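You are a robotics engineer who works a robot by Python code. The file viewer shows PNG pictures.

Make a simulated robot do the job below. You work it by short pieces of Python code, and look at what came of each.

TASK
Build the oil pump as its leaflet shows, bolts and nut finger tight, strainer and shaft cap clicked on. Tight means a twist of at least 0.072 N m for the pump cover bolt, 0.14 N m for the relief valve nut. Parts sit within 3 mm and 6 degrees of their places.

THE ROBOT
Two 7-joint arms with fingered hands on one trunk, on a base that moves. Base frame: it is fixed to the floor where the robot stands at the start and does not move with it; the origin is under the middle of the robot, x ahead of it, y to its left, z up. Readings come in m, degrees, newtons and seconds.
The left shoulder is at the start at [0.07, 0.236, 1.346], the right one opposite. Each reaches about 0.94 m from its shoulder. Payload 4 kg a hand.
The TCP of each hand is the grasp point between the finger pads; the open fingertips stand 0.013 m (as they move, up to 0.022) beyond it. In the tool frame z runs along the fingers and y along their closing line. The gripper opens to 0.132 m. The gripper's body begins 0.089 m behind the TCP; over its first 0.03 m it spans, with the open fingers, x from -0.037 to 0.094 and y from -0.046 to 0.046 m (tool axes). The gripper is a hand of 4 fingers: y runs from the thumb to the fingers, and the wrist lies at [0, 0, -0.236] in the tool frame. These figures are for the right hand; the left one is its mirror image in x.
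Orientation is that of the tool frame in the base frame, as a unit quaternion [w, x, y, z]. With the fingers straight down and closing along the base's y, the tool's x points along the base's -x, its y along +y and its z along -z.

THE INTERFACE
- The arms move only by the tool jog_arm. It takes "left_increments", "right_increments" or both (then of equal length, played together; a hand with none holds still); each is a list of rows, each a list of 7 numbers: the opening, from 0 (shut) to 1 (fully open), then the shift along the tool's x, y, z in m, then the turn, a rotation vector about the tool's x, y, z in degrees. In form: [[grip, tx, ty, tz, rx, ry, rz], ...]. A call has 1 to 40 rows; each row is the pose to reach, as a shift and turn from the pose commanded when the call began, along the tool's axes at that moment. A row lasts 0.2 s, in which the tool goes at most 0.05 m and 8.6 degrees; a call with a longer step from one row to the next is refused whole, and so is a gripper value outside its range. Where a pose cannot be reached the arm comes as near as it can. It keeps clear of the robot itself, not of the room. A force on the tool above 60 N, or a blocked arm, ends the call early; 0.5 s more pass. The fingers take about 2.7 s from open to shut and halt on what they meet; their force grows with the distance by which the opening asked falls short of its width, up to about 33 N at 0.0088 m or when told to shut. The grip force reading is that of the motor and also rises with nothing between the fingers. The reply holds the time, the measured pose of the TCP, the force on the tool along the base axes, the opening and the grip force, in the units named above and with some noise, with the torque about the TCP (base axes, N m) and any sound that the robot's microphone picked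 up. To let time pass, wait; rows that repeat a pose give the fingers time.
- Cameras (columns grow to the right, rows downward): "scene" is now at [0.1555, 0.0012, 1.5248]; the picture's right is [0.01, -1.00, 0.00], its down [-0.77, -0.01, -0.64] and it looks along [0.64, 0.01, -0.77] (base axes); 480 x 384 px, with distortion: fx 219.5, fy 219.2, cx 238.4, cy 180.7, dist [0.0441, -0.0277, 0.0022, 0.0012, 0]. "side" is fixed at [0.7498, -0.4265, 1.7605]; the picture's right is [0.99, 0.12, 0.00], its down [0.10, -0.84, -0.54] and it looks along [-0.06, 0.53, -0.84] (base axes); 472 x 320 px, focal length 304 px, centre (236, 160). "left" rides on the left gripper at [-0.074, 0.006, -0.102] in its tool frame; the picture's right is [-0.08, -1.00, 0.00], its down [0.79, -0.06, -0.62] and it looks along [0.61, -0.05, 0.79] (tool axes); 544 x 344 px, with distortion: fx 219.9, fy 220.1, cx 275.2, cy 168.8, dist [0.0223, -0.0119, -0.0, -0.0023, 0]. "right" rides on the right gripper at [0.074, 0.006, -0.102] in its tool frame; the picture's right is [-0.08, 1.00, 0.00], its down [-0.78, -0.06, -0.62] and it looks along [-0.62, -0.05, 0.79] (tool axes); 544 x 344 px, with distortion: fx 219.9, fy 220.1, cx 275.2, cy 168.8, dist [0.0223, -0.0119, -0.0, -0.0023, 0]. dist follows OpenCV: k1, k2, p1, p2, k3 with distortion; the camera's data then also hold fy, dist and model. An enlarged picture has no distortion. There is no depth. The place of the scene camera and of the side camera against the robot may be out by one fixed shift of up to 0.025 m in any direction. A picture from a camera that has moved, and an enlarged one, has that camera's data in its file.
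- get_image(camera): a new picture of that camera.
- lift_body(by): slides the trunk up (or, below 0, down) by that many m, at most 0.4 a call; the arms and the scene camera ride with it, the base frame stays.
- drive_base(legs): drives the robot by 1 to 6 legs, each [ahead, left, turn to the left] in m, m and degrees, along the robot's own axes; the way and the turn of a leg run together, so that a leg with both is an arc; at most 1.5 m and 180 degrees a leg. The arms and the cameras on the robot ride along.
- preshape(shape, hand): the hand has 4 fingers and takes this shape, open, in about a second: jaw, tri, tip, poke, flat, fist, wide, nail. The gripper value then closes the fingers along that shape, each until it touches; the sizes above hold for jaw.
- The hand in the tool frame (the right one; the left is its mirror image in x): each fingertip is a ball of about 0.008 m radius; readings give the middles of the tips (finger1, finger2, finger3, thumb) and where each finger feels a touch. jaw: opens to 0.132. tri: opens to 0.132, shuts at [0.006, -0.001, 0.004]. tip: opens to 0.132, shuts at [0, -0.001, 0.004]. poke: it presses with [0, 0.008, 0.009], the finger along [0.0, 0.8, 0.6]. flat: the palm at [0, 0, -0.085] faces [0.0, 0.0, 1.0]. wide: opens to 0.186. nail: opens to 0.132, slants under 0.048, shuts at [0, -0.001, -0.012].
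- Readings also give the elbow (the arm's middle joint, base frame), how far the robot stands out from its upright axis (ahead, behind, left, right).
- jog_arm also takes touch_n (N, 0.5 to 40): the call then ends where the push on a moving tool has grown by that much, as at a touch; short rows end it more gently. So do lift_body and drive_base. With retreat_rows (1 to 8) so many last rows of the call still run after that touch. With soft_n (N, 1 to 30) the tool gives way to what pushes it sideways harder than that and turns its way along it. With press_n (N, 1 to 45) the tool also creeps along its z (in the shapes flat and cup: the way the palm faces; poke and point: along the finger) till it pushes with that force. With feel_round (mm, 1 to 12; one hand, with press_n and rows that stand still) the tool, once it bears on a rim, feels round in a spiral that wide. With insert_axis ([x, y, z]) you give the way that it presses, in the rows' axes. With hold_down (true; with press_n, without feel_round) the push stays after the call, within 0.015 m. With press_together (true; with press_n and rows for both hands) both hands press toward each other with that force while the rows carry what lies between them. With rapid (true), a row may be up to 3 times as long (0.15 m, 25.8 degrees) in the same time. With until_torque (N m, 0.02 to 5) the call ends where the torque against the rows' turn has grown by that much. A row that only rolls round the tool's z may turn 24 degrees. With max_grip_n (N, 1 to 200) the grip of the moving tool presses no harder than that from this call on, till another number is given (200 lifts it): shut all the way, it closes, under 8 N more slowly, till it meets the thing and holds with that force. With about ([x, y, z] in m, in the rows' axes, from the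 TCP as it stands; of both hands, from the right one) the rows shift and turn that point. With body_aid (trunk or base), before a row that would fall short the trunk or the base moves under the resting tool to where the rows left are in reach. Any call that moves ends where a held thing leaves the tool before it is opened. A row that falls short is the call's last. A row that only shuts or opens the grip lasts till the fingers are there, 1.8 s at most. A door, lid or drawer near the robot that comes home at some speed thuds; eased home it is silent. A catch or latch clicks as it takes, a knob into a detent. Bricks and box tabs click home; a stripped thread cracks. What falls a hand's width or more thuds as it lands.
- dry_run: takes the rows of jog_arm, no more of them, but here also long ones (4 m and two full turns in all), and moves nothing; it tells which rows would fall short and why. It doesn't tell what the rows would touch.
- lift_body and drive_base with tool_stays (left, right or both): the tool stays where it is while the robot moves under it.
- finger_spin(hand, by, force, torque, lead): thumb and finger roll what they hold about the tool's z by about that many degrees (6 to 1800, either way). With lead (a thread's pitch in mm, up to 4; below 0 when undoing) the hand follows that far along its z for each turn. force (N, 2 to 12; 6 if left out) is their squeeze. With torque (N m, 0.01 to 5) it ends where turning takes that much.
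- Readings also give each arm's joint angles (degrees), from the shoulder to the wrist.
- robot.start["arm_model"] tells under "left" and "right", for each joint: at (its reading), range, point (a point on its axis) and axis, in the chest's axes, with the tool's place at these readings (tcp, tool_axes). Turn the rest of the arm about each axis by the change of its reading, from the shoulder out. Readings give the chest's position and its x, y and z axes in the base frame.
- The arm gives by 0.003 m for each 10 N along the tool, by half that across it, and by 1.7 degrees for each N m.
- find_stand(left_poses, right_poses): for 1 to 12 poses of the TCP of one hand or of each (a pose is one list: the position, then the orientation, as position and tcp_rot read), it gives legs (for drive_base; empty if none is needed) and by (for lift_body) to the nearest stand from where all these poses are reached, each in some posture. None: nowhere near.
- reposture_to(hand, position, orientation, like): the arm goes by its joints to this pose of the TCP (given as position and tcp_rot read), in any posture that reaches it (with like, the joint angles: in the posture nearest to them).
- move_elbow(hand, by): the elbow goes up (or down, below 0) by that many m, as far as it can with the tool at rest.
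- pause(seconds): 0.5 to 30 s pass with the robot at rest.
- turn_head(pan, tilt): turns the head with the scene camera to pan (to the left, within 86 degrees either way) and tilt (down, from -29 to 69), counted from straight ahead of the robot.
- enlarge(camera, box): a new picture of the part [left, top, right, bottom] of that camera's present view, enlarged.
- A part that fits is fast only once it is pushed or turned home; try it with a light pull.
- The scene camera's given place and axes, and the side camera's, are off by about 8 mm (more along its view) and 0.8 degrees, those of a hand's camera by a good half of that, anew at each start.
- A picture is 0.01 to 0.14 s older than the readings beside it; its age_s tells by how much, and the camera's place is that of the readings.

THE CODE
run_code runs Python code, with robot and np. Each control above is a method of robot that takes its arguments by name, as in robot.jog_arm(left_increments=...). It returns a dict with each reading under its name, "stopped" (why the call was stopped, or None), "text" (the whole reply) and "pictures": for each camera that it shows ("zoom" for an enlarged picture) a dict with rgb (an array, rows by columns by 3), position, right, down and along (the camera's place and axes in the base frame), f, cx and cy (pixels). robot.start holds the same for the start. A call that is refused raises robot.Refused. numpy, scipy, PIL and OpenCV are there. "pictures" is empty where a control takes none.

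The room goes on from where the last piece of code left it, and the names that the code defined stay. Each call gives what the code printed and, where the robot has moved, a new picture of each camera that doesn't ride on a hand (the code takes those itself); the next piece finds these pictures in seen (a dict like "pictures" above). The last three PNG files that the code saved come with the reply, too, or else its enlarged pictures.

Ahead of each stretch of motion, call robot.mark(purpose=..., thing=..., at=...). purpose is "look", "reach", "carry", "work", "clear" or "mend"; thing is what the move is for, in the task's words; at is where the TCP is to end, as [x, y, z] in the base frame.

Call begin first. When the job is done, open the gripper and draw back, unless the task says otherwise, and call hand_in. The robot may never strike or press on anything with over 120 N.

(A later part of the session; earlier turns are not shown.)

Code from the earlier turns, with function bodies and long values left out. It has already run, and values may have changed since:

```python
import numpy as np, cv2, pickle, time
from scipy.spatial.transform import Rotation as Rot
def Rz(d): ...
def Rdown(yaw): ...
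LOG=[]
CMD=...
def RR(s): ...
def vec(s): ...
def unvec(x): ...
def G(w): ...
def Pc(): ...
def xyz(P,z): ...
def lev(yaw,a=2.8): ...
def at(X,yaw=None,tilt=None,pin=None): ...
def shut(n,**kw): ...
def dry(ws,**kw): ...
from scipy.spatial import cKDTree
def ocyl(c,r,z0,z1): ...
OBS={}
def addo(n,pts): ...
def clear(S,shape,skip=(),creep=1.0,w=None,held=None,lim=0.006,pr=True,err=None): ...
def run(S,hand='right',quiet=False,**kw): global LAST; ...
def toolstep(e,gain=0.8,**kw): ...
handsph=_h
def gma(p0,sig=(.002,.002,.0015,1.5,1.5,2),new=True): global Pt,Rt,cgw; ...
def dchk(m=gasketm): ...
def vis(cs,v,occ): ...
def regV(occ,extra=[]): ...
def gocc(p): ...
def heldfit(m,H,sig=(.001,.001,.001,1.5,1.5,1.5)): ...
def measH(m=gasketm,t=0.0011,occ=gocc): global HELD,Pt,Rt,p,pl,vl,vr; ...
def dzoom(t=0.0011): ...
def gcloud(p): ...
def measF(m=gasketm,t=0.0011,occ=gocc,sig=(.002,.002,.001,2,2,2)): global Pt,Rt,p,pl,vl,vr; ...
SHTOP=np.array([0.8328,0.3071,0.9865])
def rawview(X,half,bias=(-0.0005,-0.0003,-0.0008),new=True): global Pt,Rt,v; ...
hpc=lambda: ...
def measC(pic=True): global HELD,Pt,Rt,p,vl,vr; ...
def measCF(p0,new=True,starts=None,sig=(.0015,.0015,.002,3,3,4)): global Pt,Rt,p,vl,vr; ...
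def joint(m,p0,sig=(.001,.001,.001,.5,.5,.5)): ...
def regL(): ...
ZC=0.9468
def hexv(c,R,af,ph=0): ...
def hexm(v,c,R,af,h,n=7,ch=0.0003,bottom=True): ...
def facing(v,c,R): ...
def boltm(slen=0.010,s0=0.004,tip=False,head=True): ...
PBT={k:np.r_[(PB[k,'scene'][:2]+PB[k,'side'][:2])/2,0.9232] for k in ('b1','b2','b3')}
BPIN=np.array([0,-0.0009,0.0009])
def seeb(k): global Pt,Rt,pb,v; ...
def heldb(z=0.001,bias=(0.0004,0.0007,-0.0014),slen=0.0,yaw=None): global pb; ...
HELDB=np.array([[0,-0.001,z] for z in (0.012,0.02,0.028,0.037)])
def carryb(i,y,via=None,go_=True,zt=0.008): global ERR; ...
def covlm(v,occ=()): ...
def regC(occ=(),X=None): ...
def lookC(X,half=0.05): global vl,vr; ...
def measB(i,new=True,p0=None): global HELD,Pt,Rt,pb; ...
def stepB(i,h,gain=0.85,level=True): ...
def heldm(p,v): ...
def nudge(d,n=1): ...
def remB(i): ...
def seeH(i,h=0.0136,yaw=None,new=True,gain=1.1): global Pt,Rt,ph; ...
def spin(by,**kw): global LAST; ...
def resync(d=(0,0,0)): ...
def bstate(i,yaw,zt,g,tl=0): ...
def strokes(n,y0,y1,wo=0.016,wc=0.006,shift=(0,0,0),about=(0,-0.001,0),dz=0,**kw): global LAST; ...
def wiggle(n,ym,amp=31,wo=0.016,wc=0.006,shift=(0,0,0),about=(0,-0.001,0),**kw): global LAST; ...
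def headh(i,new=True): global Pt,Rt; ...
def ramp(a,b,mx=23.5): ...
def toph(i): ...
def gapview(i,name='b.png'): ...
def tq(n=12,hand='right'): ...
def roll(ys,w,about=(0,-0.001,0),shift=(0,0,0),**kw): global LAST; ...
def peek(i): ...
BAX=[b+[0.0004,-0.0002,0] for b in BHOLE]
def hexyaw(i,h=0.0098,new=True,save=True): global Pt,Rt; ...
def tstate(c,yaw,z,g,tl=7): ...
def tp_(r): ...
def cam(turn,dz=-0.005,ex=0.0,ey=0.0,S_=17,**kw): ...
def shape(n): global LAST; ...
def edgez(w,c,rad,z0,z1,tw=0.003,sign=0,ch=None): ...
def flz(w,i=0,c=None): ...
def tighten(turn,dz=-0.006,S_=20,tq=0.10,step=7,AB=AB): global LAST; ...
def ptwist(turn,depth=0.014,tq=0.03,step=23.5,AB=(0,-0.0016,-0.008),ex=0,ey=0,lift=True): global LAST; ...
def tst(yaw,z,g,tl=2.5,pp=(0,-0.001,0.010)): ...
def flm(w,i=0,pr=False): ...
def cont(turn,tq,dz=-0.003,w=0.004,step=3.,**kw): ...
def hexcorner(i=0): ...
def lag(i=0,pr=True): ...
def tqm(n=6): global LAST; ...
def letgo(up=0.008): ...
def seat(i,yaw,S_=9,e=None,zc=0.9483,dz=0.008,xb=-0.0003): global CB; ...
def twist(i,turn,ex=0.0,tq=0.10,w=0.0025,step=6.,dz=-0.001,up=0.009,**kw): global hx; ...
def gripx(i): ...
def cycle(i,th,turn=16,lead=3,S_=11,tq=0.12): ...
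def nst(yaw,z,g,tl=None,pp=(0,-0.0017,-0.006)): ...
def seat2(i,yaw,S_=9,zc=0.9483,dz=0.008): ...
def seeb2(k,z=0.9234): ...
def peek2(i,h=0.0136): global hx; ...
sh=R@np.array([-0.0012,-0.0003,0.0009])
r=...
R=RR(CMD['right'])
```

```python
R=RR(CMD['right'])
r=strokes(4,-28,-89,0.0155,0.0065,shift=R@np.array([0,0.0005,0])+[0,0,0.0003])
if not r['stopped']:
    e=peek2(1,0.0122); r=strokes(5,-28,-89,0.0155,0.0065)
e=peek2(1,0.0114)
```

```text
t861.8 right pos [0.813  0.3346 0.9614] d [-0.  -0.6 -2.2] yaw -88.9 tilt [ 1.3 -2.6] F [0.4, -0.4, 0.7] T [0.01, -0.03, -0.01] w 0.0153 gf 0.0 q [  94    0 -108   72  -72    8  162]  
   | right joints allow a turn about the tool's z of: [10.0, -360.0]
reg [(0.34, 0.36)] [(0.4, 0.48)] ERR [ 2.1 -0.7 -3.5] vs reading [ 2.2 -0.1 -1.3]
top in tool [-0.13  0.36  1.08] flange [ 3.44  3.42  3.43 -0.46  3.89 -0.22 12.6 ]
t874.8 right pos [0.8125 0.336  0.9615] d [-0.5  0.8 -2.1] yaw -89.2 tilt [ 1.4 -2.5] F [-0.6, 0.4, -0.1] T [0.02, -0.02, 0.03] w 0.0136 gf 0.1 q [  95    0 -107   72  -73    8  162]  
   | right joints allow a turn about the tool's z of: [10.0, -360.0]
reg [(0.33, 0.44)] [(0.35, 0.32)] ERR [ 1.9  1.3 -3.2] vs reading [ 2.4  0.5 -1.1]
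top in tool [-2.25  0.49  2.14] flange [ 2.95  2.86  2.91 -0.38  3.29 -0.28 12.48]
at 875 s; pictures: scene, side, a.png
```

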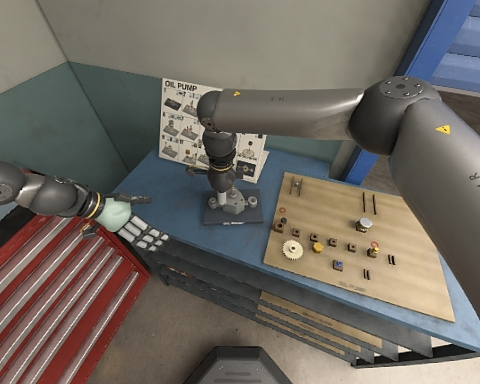

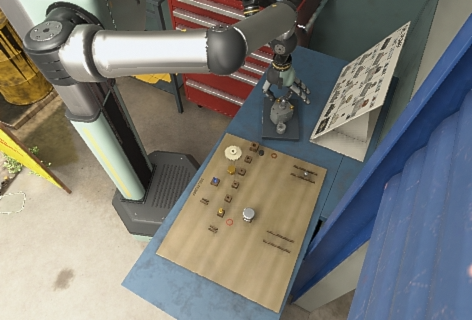

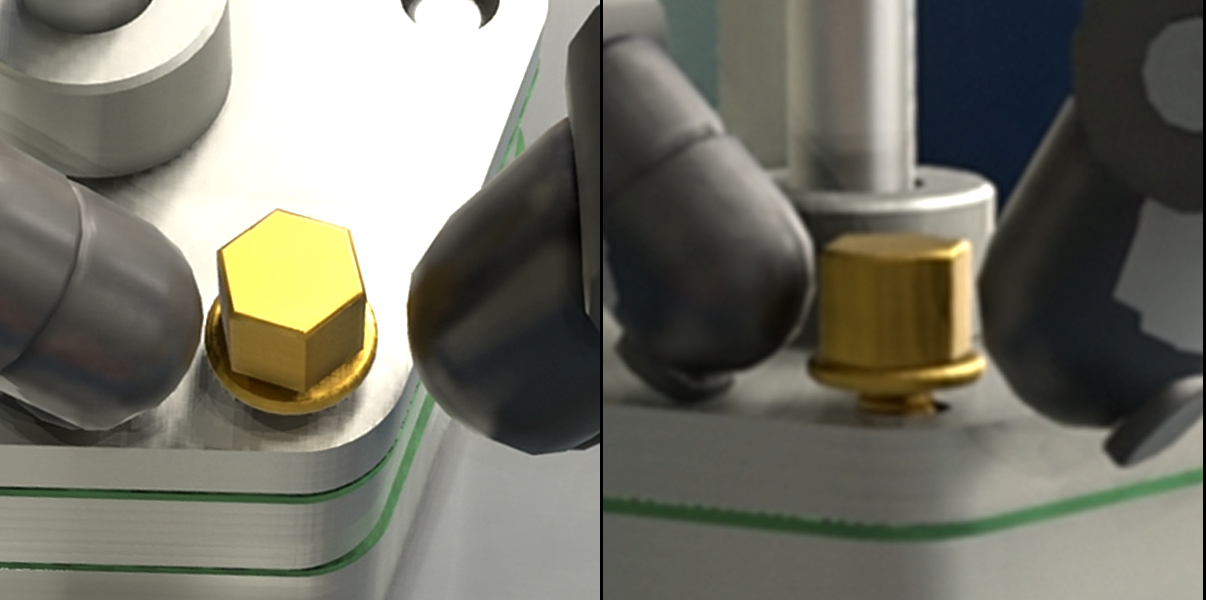

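```python
R=RR(CMD['right'])
r=strokes(4,-28,-89,0.017,0.006,shift=R@np.array([-0.0008,0.0011,0.0002]))
e=peek2(1,0.0112)
if not r['stopped']:
    r=strokes(5,-28,-89,0.017,0.006); e=peek2(1,0.0105)
```

```text
t887.2 right pos [0.8161 0.3349 0.9622] d [ 1.9  0.5 -1.2] yaw -89.0 tilt [ 1.3 -2.6] F [0.3, 0.1, 0.7] T [0.02, -0.03, -0.01] w 0.0158 gf 0.0 q [  94    0 -107   71  -73    7  161]  
   | right joints allow a turn about the tool's z of: [10.0, -360.0]
reg [(0.29, 0.24)] [(0.42, 0.37)] ERR [ 1.8  1.1 -2.2] vs reading [-0.2  0.7 -0.9]
top in tool [-1.28 -0.53  3.21] flange [ 2.6   2.36  2.48 -0.41  2.89 -0.44 12.4 ]
t900.7 right pos [0.8145 0.3349 0.962 ] d [ 0.3  0.5 -1.4] yaw -89.2 tilt [ 1.4 -2.5] F [0.3, -0.5, 0.6] T [-0.01, -0.03, -0.02] w 0.0168 gf 0.1 q [  94    0 -106   71  -74    7  161]  
   | right joints allow a turn about the tool's z of: [10.0, -360.0]
reg [(0.28, 0.46)] [(0.36, 0.38)] ERR [ 1.3  0.4 -3.8] vs reading [ 0.9 -0.1 -2.4]
top in tool [-0.48  0.01  2.31] flange [ 1.88  1.67  1.78 -0.44  2.22 -0.5  12.36]
at 901 s; pictures: scene, side, a.png
```

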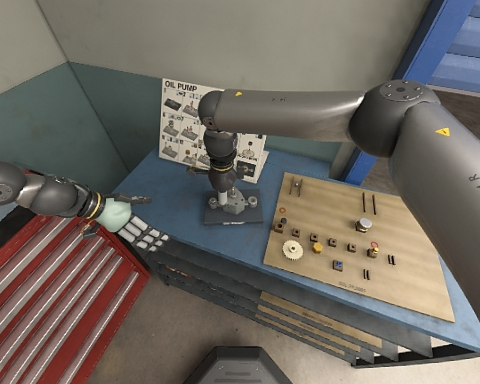

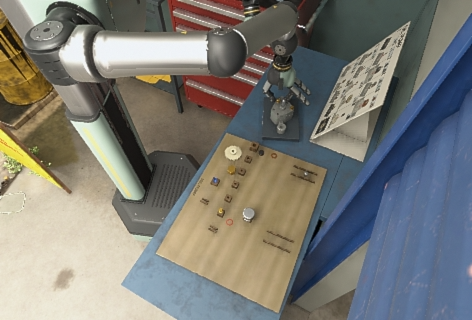

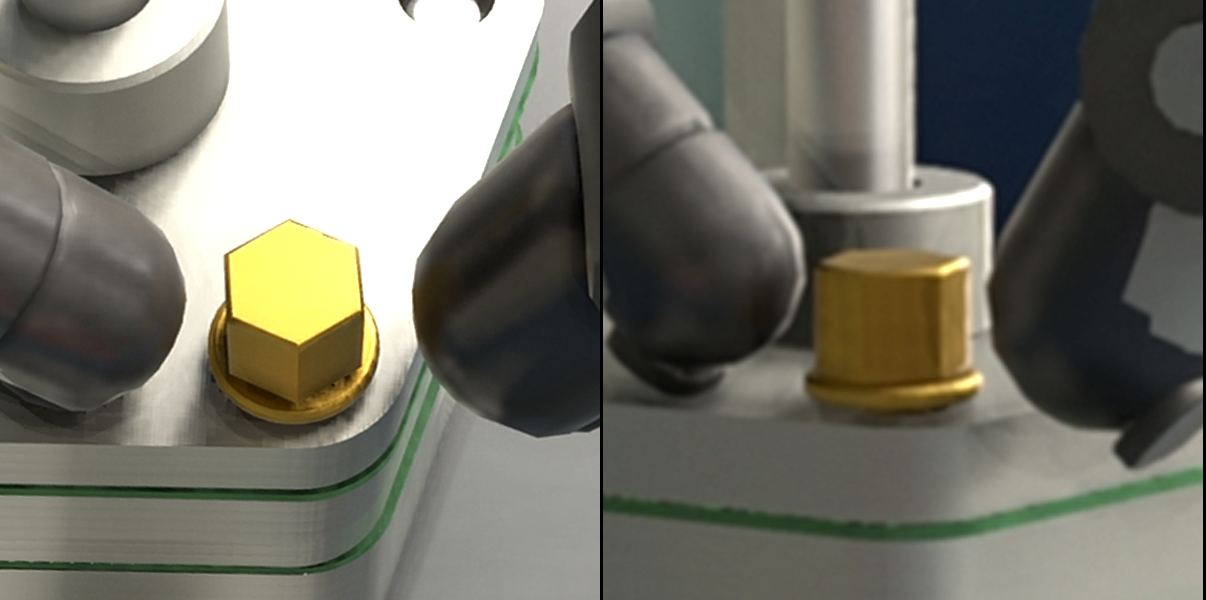

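```python
r=strokes(5,-28,-89,0.017,0.006,until_torque=0.05); e=peek2(1,0.010)
```

```text
STOPPED
t901.9 right pos [0.8077 0.3416 0.9609] d [0. 0. 0.] yaw -33.4 tilt [ 1.7 -1.9] F [-5.5, 3.6, 0.5] T [0.02, 0.05, -0.09] w 0.0103 gf 3.5 q [ 100   -2 -116   74  -65   15  111] STOP: stopped in row 4 (right hand): the torque grew by the amount asked; the commanded pose is now the measured one
   | right joints allow a turn about the tool's z of: [70.0, -300.0]
   | stopped in row 4 (right hand): the torque grew by the amount asked; the commanded pose is now the measured one
reg [(0.28, 0.24)] [(0.41, 0.4)] ERR [ 0.2  1.5 -0.5] vs reading [ 0.2  1.5 -0.5]
top in tool [-11.18  -3.22   3.62] flange [-0.01  1.56  0.77 -0.12  0.89  1.88  8.32]
at 902 s; pictures: scene, side, a.png
```

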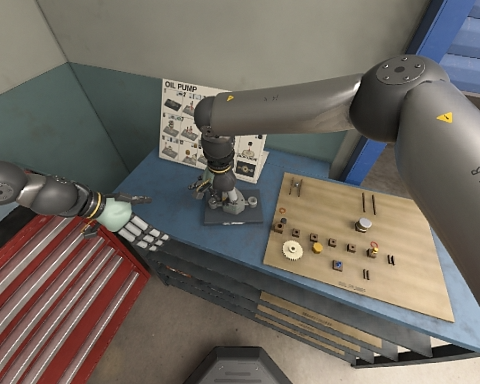

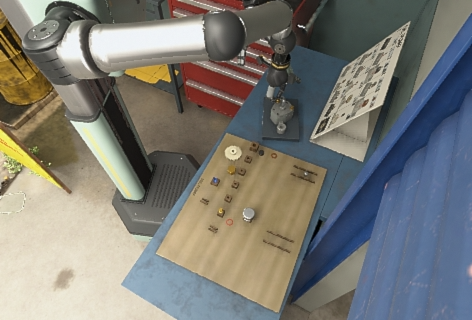

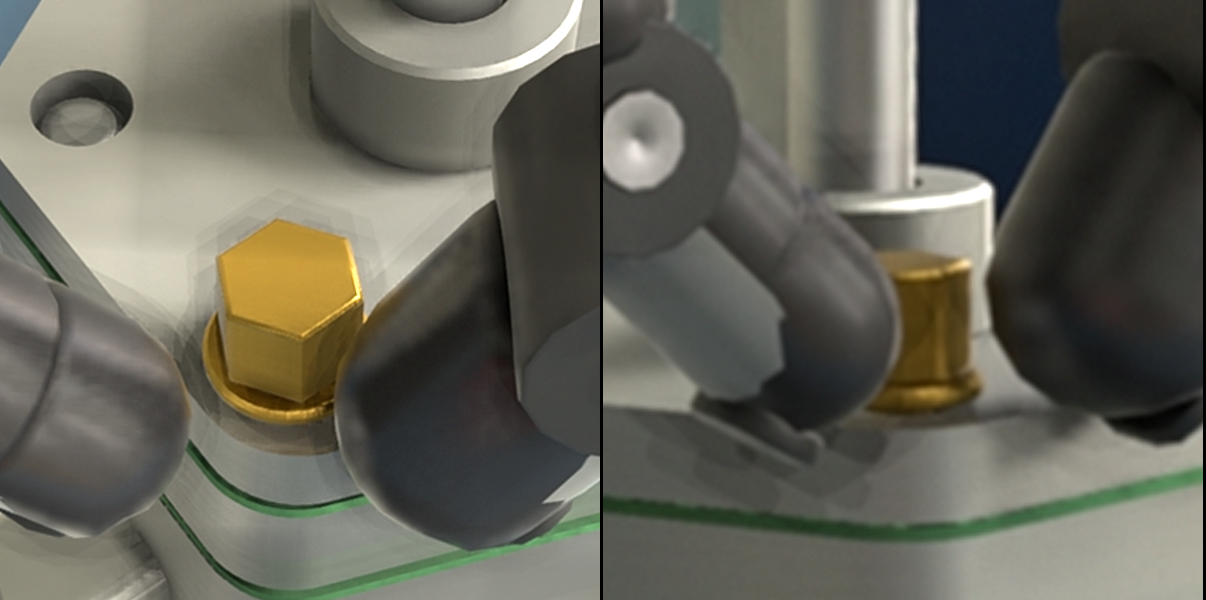

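```python
old=[l[1] for l in LOG if l[0]=='right'][-2]; print(old)
R0=RR(old); ab=np.array([0,-0.001,0]); c=old['P']+R0@ab; Rn=R0@Rz(old['yaw']+28)
tgt=dict(P=c-Rn@ab,yaw=-28.,tilt=np.degrees(Rot.from_matrix(Rn@Rdown(-28).T).as_rotvec()),g=G(0.017))
a,b=vec(dict(CMD['right'],g=G(0.017))),vec(tgt)
robot.mark(purpose='mend',thing='pump cover bolt 2',at=[0.8156,0.3343,0.962])
r=run([unvec(a+(b-a)*f) for f in (0.1,0.35,0.7,1)]); e=peek2(1,0.0107)
```

```text
{'P': array([0.8142, 0.3344, 0.9634]), 'yaw': -89, 'tilt': array([ 1.4838, -2.3745, -0.    ]), 'g': 0.12878787878787878}
t903.7 right pos [0.8137 0.3348 0.9651] d [ 0.1 -0.5  1.7] yaw -28.2 tilt [ 1.7 -2.8] F [-0.5, -0.6, 0.0] T [0.03, 0.0, -0.02] w 0.018 gf 0.2 q [ 100   -1 -117   75  -64   14  106]  
   | right joints allow a turn about the tool's z of: [70.0, -300.0]
reg [(0.26, 0.28)] [(0.49, 0.35)] ERR [ 1.2  0.6 -0.6] vs reading [ 1.1  1.1 -2.3]
top in tool [-1.22 -1.29  5.29] flange [ 1.56  1.58  1.57 -0.13  1.7  -0.2  12.48]
at 904 s; pictures: scene, side, a.png
```

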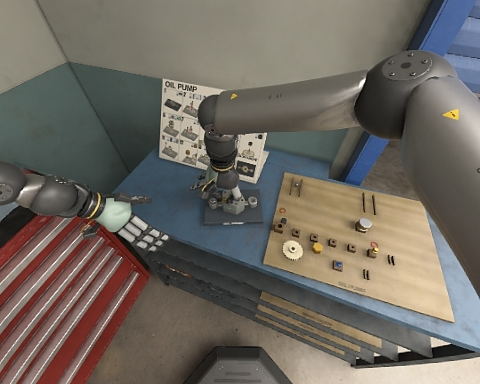

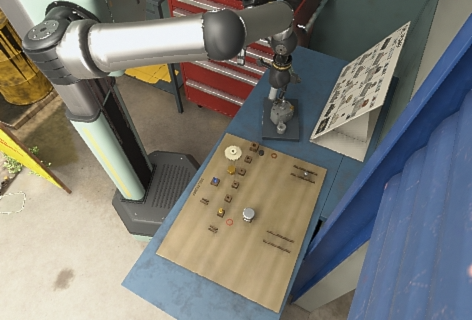

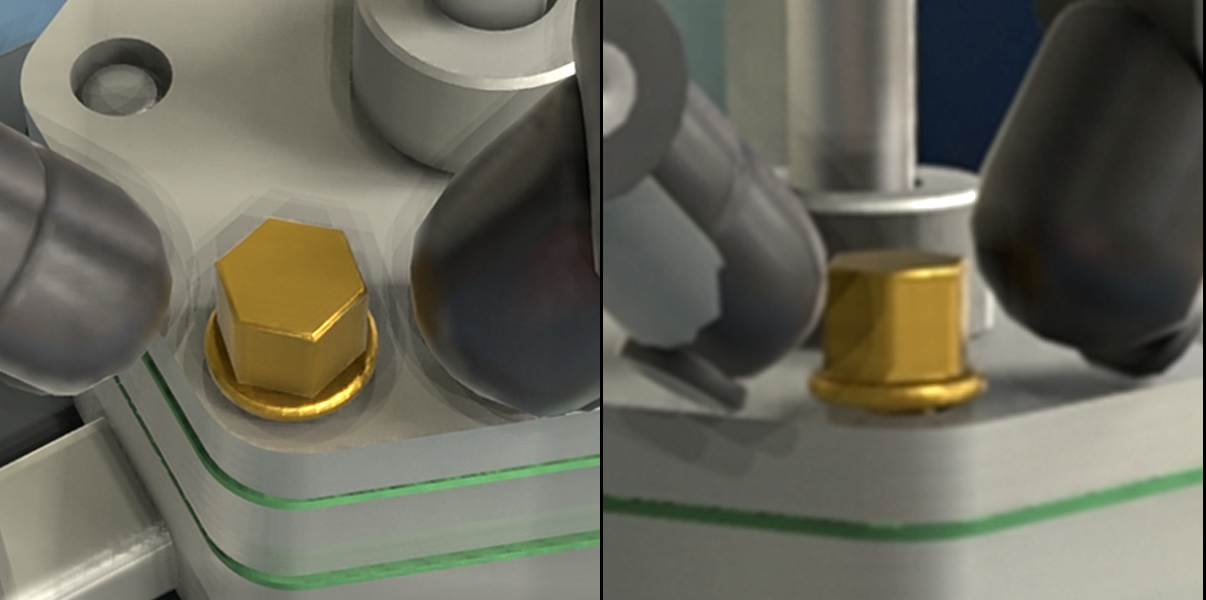

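```python
addo('bB',ocyl(BAX[1],0.0065,ZC,ZC+0.0108))
ERR=np.array([0.0,0.0012,-0.002]); y=45; t=lev(y); Pg=at(PBT['b3'],y,t,BPIN); P=Pc()
S=dry([dict(P=xyz(P,1.015),b=0.03,g=G(0.02)),dict(P=np.array([0.79,0.27,1.03]),b=0.05,g=G(0.024),yaw=-20,tilt=lev(-20)),dict(P=xyz(Pg,1.0)+[0.02,0.05,0],yaw=y,tilt=t,b=0.06),dict(P=Pg+[0,0,0.05],b=0.03),dict(P=Pg+[0,0,0.014])],v=0.044,acc=0.012)
o=clear(S+[dict(S[-1],P=Pg)],'tip',creep=0.5,skip=('b3',),lim=0.012); print(clear([dict(S[-1],P=Pg)],'tip',creep=1,w=0.008,skip=('b3',),lim=0.012,pr=False))
bad=[k for k,(d,i) in o.items() if d<0.004 and i>1.5]; print(bad)
if not bad:
    robot.mark(purpose='reach',thing='pump cover bolt 3',at=[float(x) for x in Pg]); r=run(S); e=seeb2('b3')
```

```text
17 every row is in reach
clearance: bB/thumb 0.2 @0.2, covr/thumb 1.1 @0.2, bB/finger 2.7 @0.2, covr/finger 5.7 @0.2, blk_b3/thumb 8.6 @18.0, gask2/thumb 8.7 @0.2, midplate/thumb 8.8 @0.2, blk_b3/finger 10.9 @18.0 | rows 18
{('blk_b3', 'finger'): (np.float64(0.008515449165774075), 0), ('blk_b3', 'thumb'): (np.float64(0.006746407175091984), 0)}
[]
t908.3 right pos [ 0.6713 -0.0905  0.9401] d [-0.5 -0.  -0. ] yaw 44.8 tilt [2.  1.7] F [0.7, -0.7, 0.4] T [-0.01, 0.0, -0.01] w 0.0242 gf 0.1 q [ 108   68 -127  114  -69    1   -2]  
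   | right joints allow a turn about the tool's z of: [170.0, -170.0]
reg [(0.67, 0.44)] ERR [-0.6 -0.6 -0.3] vs reading [-0.1 -0.5 -0.2]
found [ 0.6726 -0.0895  0.9232  0.      0.     14.093 ] [(0.64, 0.43)]
head top in tool [-1.98 -0.74 16.66] hex vs pinch -0.9
at known height [-1.86 -0.73 16.45]
at 908 s; pictures: scene, side, a.png
```

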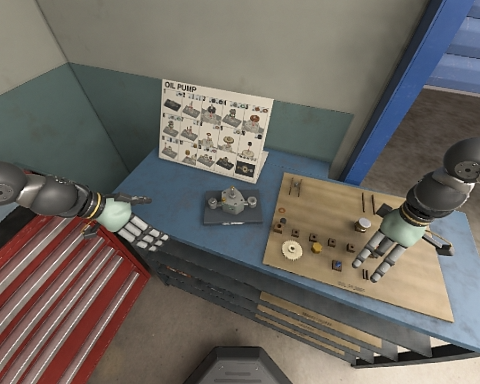

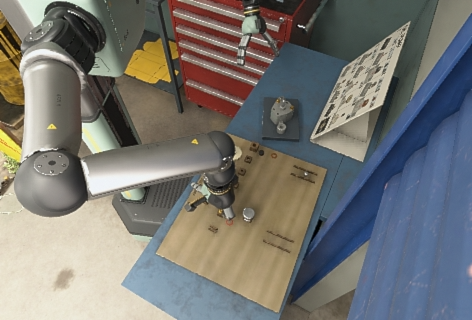

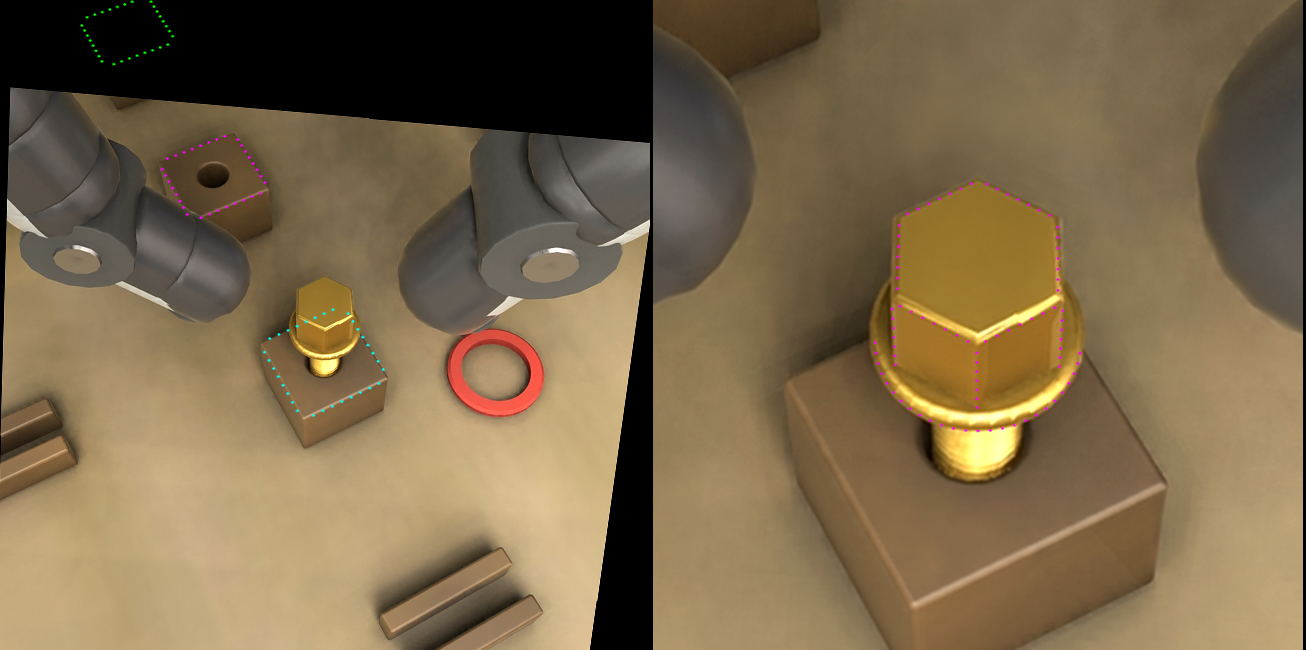

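```python
r=toolstep(e-BPIN); e=seeb2('b3')
if abs(e[0])<0.0012 and abs(e[1]+0.0009)<0.0012 and -0.0006<e[2]<0.002:
    r=shut(8); e=seeb2('b3')
```

```text
reg [(0.62, 0.55)] ERR [-0.3 -0.6 -0.2] vs reading [-0.4  0.9 -1.2]
found [ 0.6729 -0.0894  0.9231  0.      3.     14.7024] [(0.67, 0.28)]
head top in tool [-0.74 -0.79  1.28] hex vs pinch -0.3
at known height [-0.57 -0.77  1.01]
t911.0 right pos [ 0.6721 -0.09    0.9255] d [-0.1 -1.2  0.9] yaw 44.8 tilt [2.  1.7] F [0.3, -0.5, -0.3] T [0.01, 0.0, 0.03] w 0.0082 gf 8.2 q [ 103   68 -123  112  -68   -1   -3]  
   | left_mean force: [-0.01, 0.06, -0.14]
   | right_mean force: [-0.18, -0.11, 0.19]
   | right_touch: [-, [0.0005, 0.0034, 0.0048], -, [0.0001, -0.0072, 0.0052]]
   | right joints allow a turn about the tool's z of: [170.0, -170.0]
[[ -0.2   8.5   4.9]
 [ -0.3 -13.8   2.5]]
reg [(0.48, 0.27)] ERR [-0.6 -0.4 -0.2] vs reading [-0.5  0.9 -1.1]
found [ 0.6734 -0.0898  0.9232  3.      0.     15.6018] [(0.47, 0.23)]
head top in tool [-0.82 -1.77  1.12] hex vs pinch 0.6
at known height [-0.69 -1.76  0.93]
at 911 s; pictures: scene, side, a.png
```

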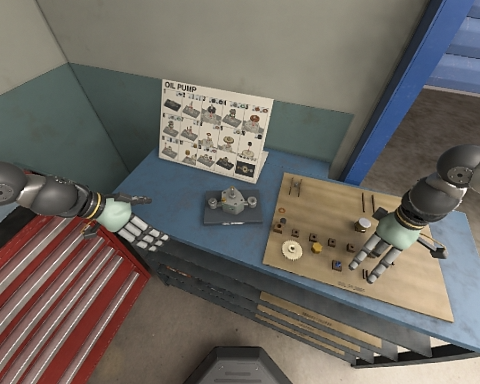

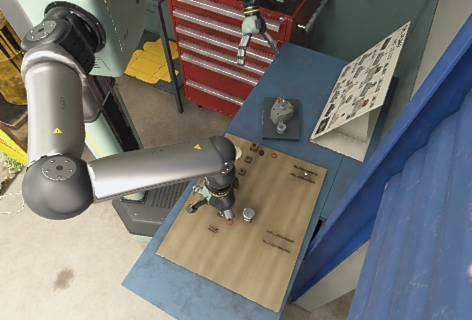

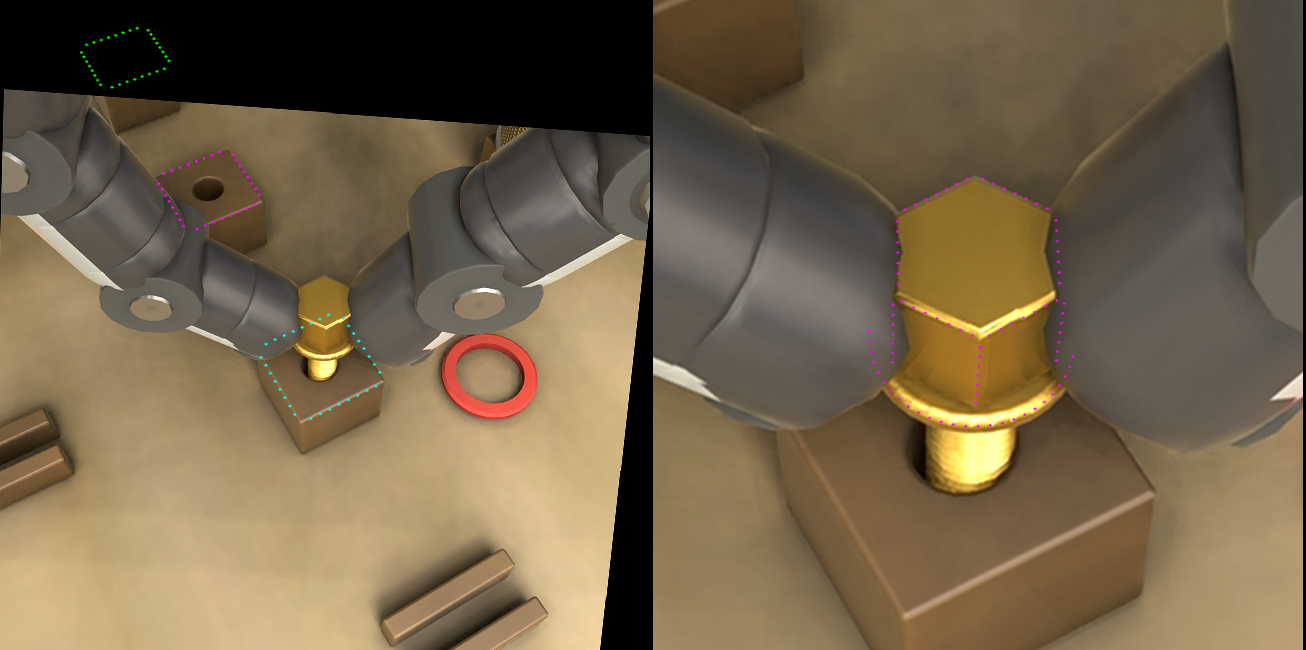

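```python
del OBS['b3']
S=carryb(2,62); o=clear(S,'tip',creep=1,w=0.008,held=HELDB,lim=0.012,pr=False)
bad=[k for k,(d,i) in o.items() if d<0.004 and not (k[1]=='held' and k[0] in('blk_b3','covr'))]; print(bad)
if not bad:
    robot.mark(purpose='carry',thing='pump cover bolt 3',at=[0.8177,0.2792,0.962])
    r=run(S); HIDE=False; tip=measB(2)
```

```text
17 every row is in reach
clearance: blk_b3/held 0.6 @1.2, blk_b3/thumb 7.3 @0.2, covr/held 7.8 @17.0, blk_b3/finger 8.8 @0.2 | rows 17
[]
t915.0 right pos [0.8165 0.2788 0.9953] d [ 1.  -0.7  2.5] yaw 62.2 tilt [1.4 2.2] F [-0.4, 0.6, 0.0] T [0.02, 0.0, -0.01] w 0.0079 gf 8.2 q [ 102    6 -114   76  -70   19    9]  
   | right_touch: [-, [-0.0006, 0.0041, 0.0056], -, [0.0007, -0.0072, 0.0043]]
   | right joints allow a turn about the tool's z of: [170.0, -200.0]
reg [(0.33, 0.5)] [(0.68, 0.3)] ERR [0.6 0.7 0.7] vs reading [-0.4  1.4 -1.8]
found [  0.8176   0.2801   0.9917  -1.2557  -0.3251 152.6552   0.0358] [(0.66, 0.17), (0.8, 0.41)]
top in tool [-0.71 -1.43  1.69] tip - hole [0.14 0.18 9.11] tilt [-1.26 -0.33]
at 915 s; pictures: scene, side, a.png
```

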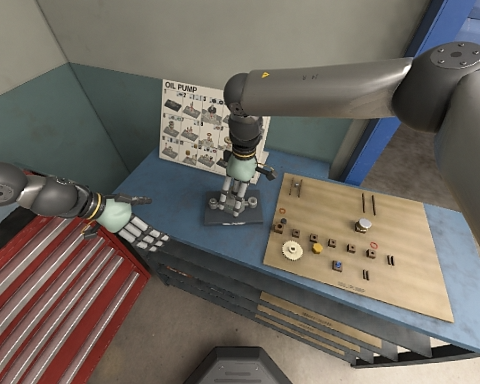

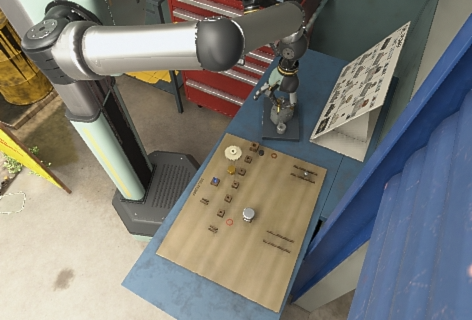

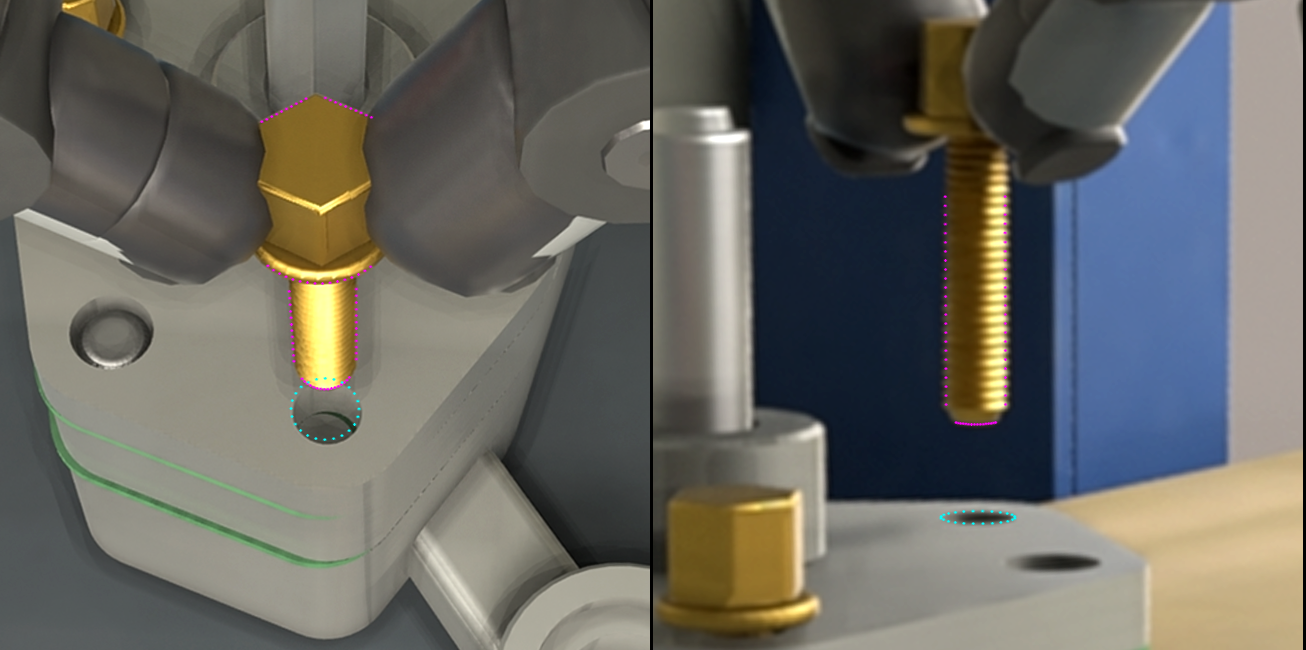

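```python
r=stepB(2,0.0022,gain=0.9,level=True); tip=remB(2)
```

```text
reg [(0.27, 0.64)] [(0.64, 0.33)] ERR [1.2 0.3 0.1] vs reading [-0.4  0.8 -1.6]
found [  0.8182   0.2786   0.9845   0.2592  -0.2409 152.6242   0.036 ] [(0.71, 0.13), (0.81, 0.34)]
top in tool [-0.46 -1.41  1.42] tip - hole [ 0.68 -0.43  1.67] tilt [ 0.26 -0.24]
at 918 s; pictures: scene, side, a.png
```

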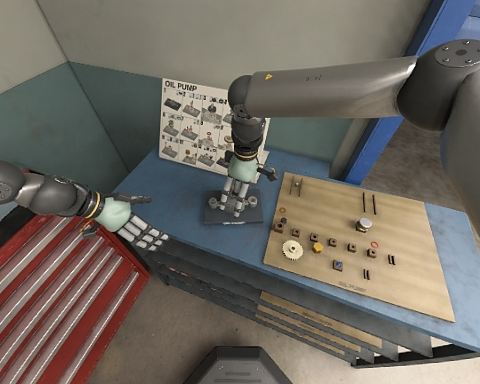

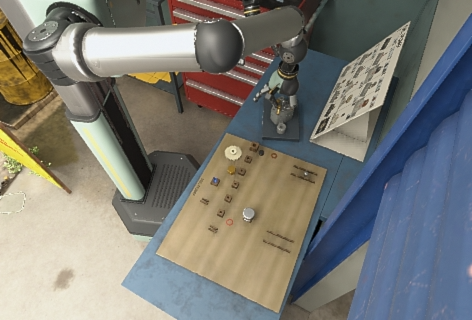

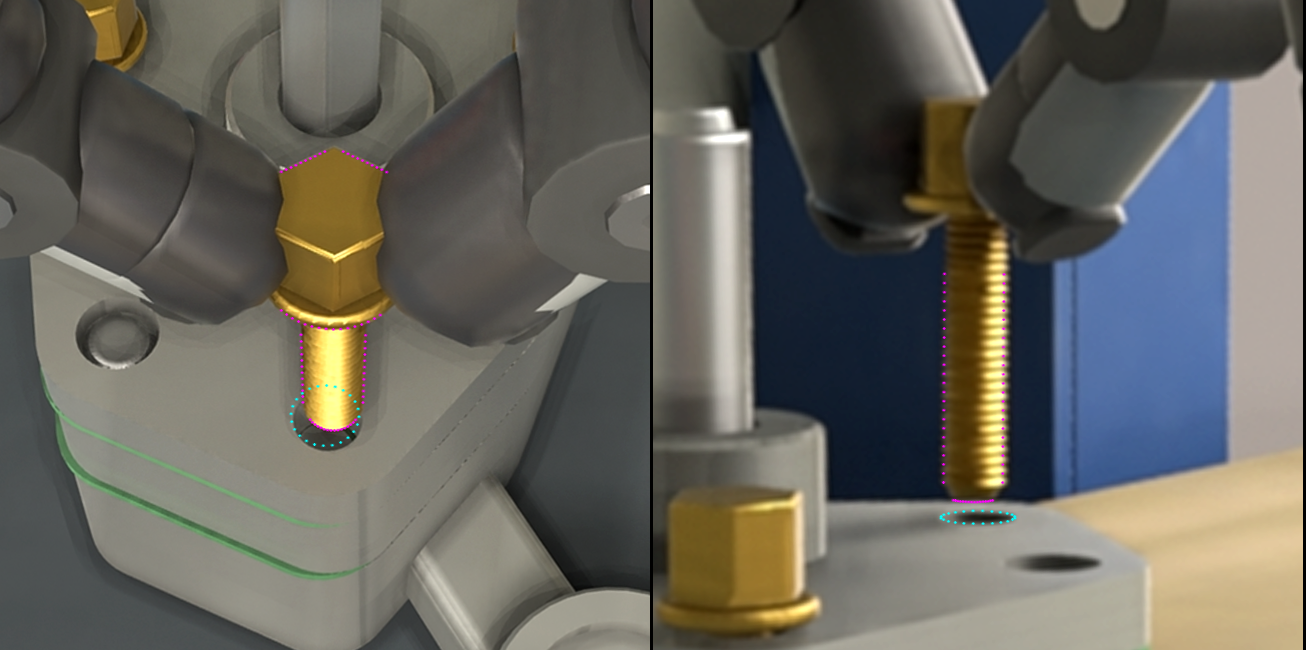

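```python
s=CMD['right']; d=np.array([-0.0006,0.0002,0]); S=[dict(s,P=s['P']+d+[0,0,-0.0065*f]) for f in (0.05,0.3,0.6,1)]
r=run(S,touch_n=2.5); tip=remB(2)
```

```text
t918.7 right pos [0.8161 0.2773 0.9813] d [ 1.1 -1.4  1.9] yaw 62.2 tilt [2.7 2.4] F [-0.1, 0.5, 0.8] T [-0.03, 0.01, 0.0] w 0.0079 gf 8.1 q [ 102    7 -116   77  -67   20    9]  
   | right_touch: [-, [0.0003, 0.0042, 0.0052], -, [-0.0001, -0.0068, 0.004]]
   | right joints allow a turn about the tool's z of: [170.0, -200.0]
reg [(0.29, 0.52)] [(0.6, 0.3)] ERR [1.5 0.2 0.2] vs reading [ 0.4  1.5 -1.7]
found [  0.8178   0.2784   0.9805   1.2007  -0.8767 151.8532   0.036 ] [(0.61, 0.13), (0.58, 0.37)]
top in tool [-0.18 -1.3  -0.99] tip - hole [ 0.65 -0.07 -2.28] tilt [ 1.2  -0.88]
at 919 s; pictures: scene, side, a.png
```

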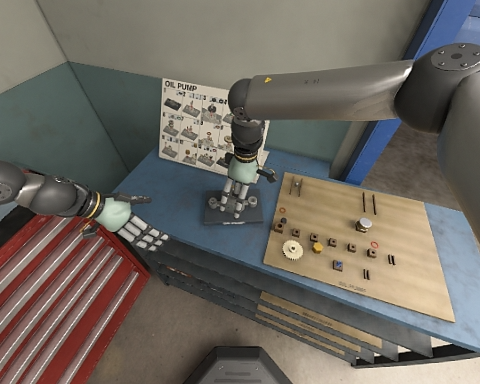

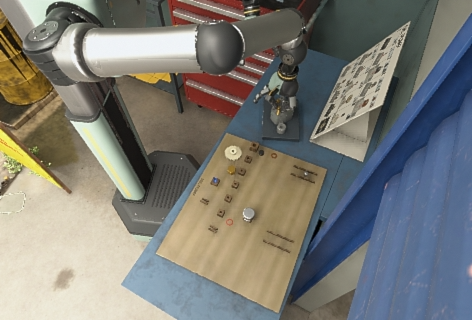

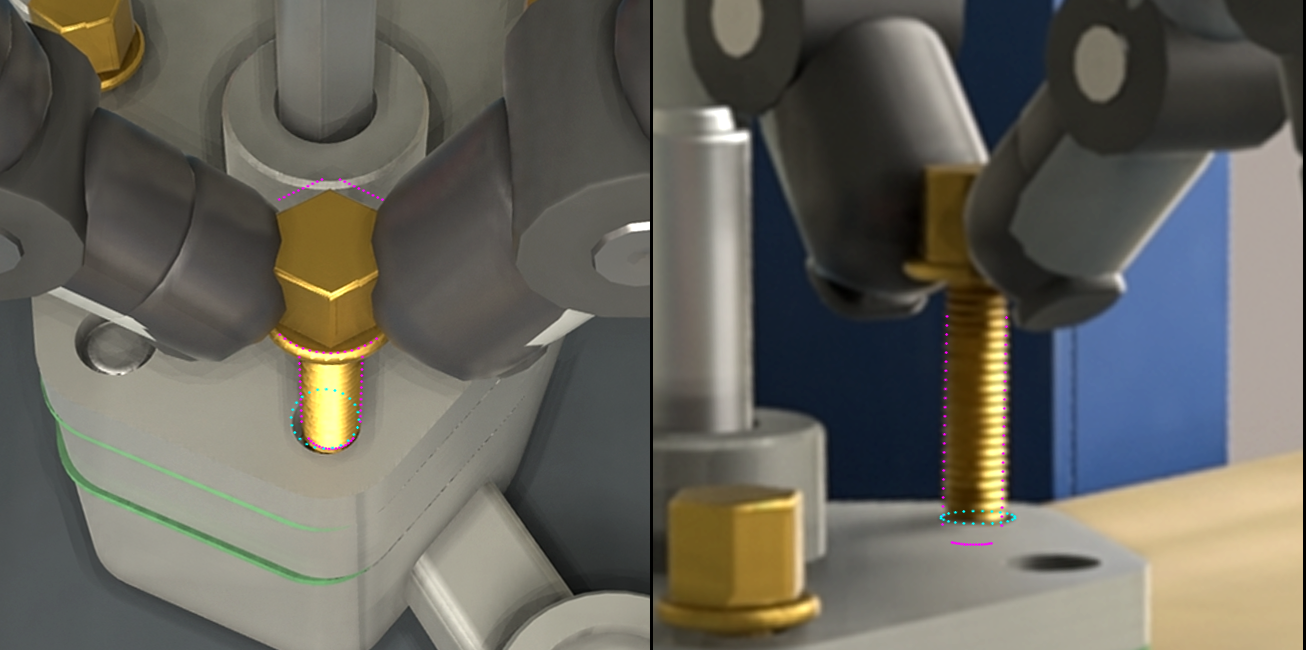

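```python
s=CMD['right']; d=np.array([-0.0003,0.0003,0]); dz=0.9650-s['P'][2]
S=[dict(s,P=s['P']+d+[0,0,dz*f],g=G(g)) for f,g in ((0.15,0.006),(0.4,0.006),(0.65,0.006),(0.9,0.017),(1,0.017),(1,0.017))]
r=run(S,touch_n=4); e=peek2(2)
```

```text
t920.4 right pos [0.8166 0.2771 0.9665] d [ 1.9 -1.9  1.5] yaw 62.1 tilt [2.6 2.5] F [1.0, 0.1, -0.3] T [-0.01, -0.01, 0.0] w 0.0165 gf 0.0 q [ 100    6 -116   76  -66   19    9]  
   | right joints allow a turn about the tool's z of: [170.0, -200.0]
reg [(0.27, 0.48)] [(0.58, 0.35)] ERR [ 1.4 -0.2 -0.2] vs reading [-0.5  1.7 -1.7]
top in tool [-1.03 -1.87  4.36] flange [ 4.35  4.14  4.25 -0.15  4.4  -0.32 12.72]
at 920 s; pictures: scene, side, a.png
```

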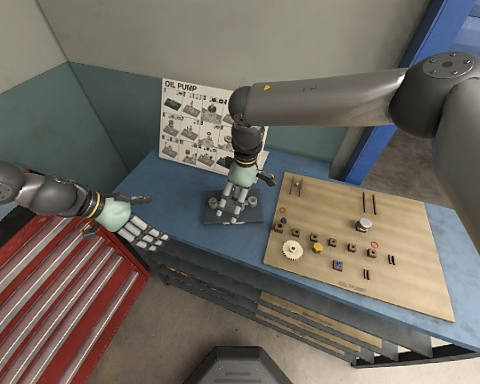

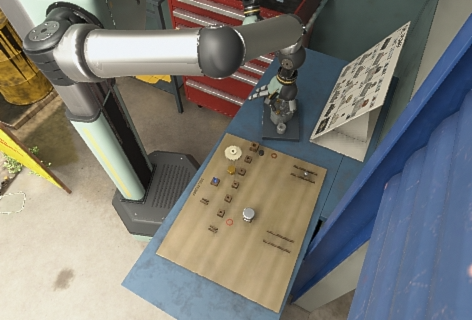

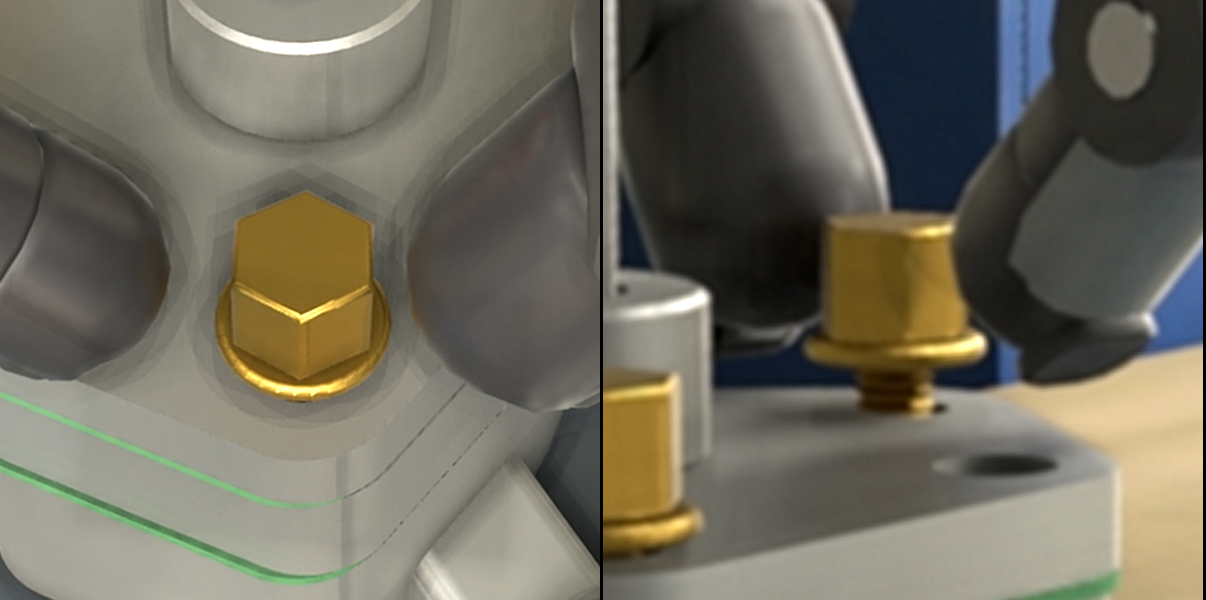

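```python
s=CMD['right']; R=RR(s); CB=(s['P']+R@e)[:2]; print(CB,BAX[2])
ERR=np.array([0.0014,-0.0002,-0.001])
sw=[nst(y,0.9490,0.0145) for y in np.linspace(93,31,9)]
o=clear(sw,'nail',creep=1,lim=0.01,pr=False,skip=('covr','gask2','midplate','dowels')); print({k:(round(d*1000,1),i) for k,(d,i) in o.items()})
robot.mark(purpose='work',thing='pump cover bolt 3',at=[0.818,0.279,0.948])
r=run([dict(s,P=s['P']+[0,0,0.011*f],g=G(0.03)) for f in (0.5,1)],quiet=True); shape('nail')
z0=CMD['right']['P'][2]
S=[nst(62,z0,0.04),nst(62,z0,0.018)]+[nst(62,z0+(0.9492-z0)*f,0.0155) for f in (0.15,0.45,0.75,0.93,1)]
r=run(S,max_grip_n=8); e=peek2(2)
```

```text
[0.8166 0.2792] [0.8181 0.279  0.9468]
{}
t926.5 right pos [0.8184 0.2784 0.9496] d [ 3.5 -1.7  0.4] yaw 62.3 tilt [1.4 2.2] F [0.2, 0.1, 0.3] T [0.0, -0.02, -0.01] w 0.016 gf 0.0 q [  99    5 -117   74  -66   18    9]  
   | right joints allow a turn about the tool's z of: [170.0, -200.0]
reg [(0.29, 0.4)] [(0.62, 0.35)] ERR [ 2.6 -0.4 -1.1] vs reading [-0.9  1.3 -1.5]
top in tool [  0.36  -0.28 -12.35] flange [ 4.4   4.22  4.31 -0.11  4.42 -1.2  11.2 ]
at 926 s; pictures: scene, side, a.png
```

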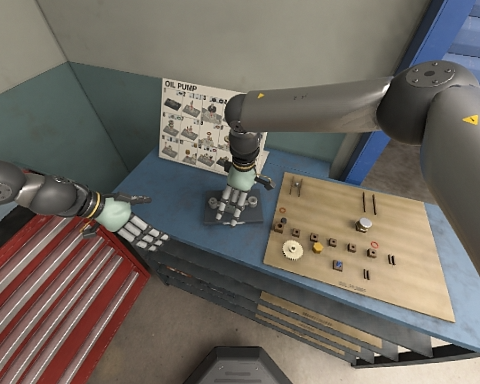

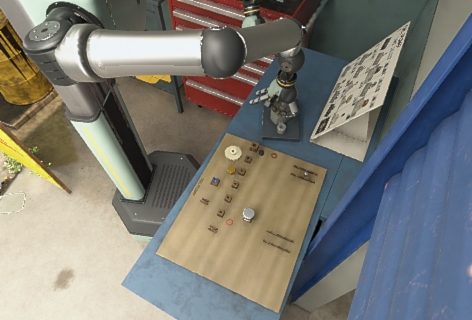

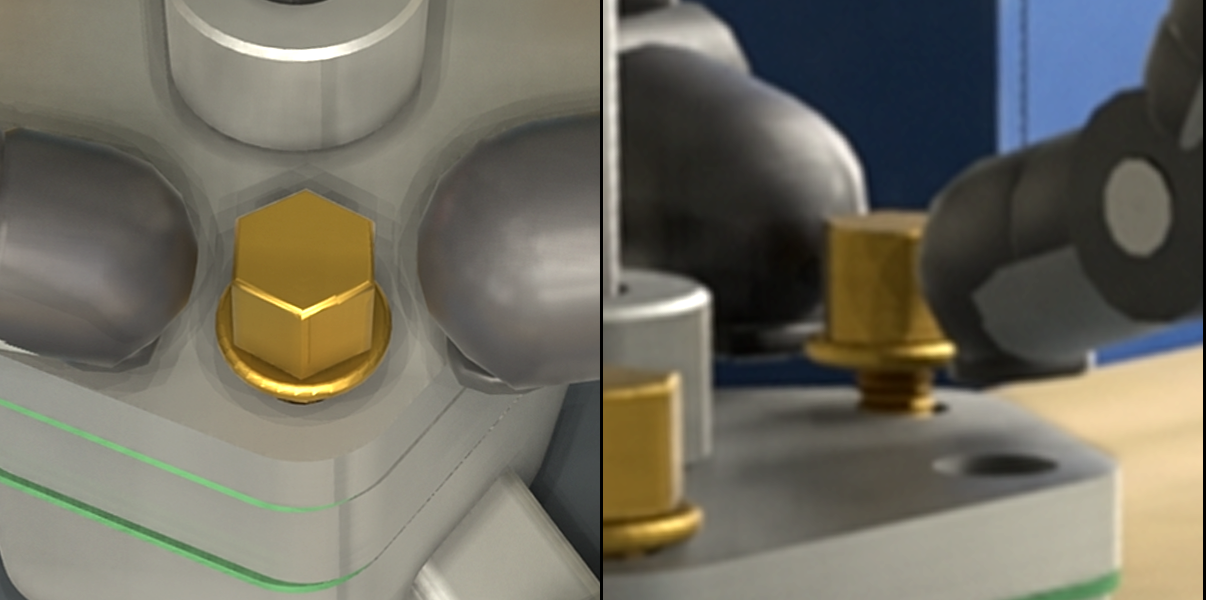

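```python
AN=(0,-0.0012,0); R=RR(CMD['right'])
r=strokes(1,CMD['right']['yaw'],31,0.0155,0.004,shift=R@np.array([0.0002,0.0006,0])+[0,0,-0.001],about=AN,max_grip_n=8)
if not r['stopped']: r=strokes(4,92,31,0.0155,0.004,about=AN)
e=peek2(2,0.0128)
```

```text
t928.6 right pos [0.8169 0.2798 0.9489] d [ 2.2 -0.9  0.7] yaw 31.0 tilt [1.1 2. ] F [0.3, -0.5, -0.4] T [0.03, -0.03, 0.0] w 0.0128 gf 0.2 q [  95    6 -111   73  -72   13   37]  
   | right joints allow a turn about the tool's z of: [140.0, -230.0]
t941.5 right pos [0.8169 0.2801 0.949 ] d [ 2.2 -0.6  0.8] yaw 31.0 tilt [1.3 2.1] F [0.1, -0.7, 0.5] T [0.02, 0.01, -0.01] w 0.0144 gf 0.2 q [  96    6 -111   73  -71   14   37]  
   | right joints allow a turn about the tool's z of: [140.0, -230.0]
reg [(0.28, 0.5)] [(0.52, 0.24)] ERR [ 1.6 -0.  -0.1] vs reading [-0.6  0.6 -0.9]
top in tool [ -0.41  -1.89 -11.58] flange [ 0.13  0.91  0.52 -0.1   0.62  4.2   9.52]
at 941 s; pictures: scene, side, a.png
```

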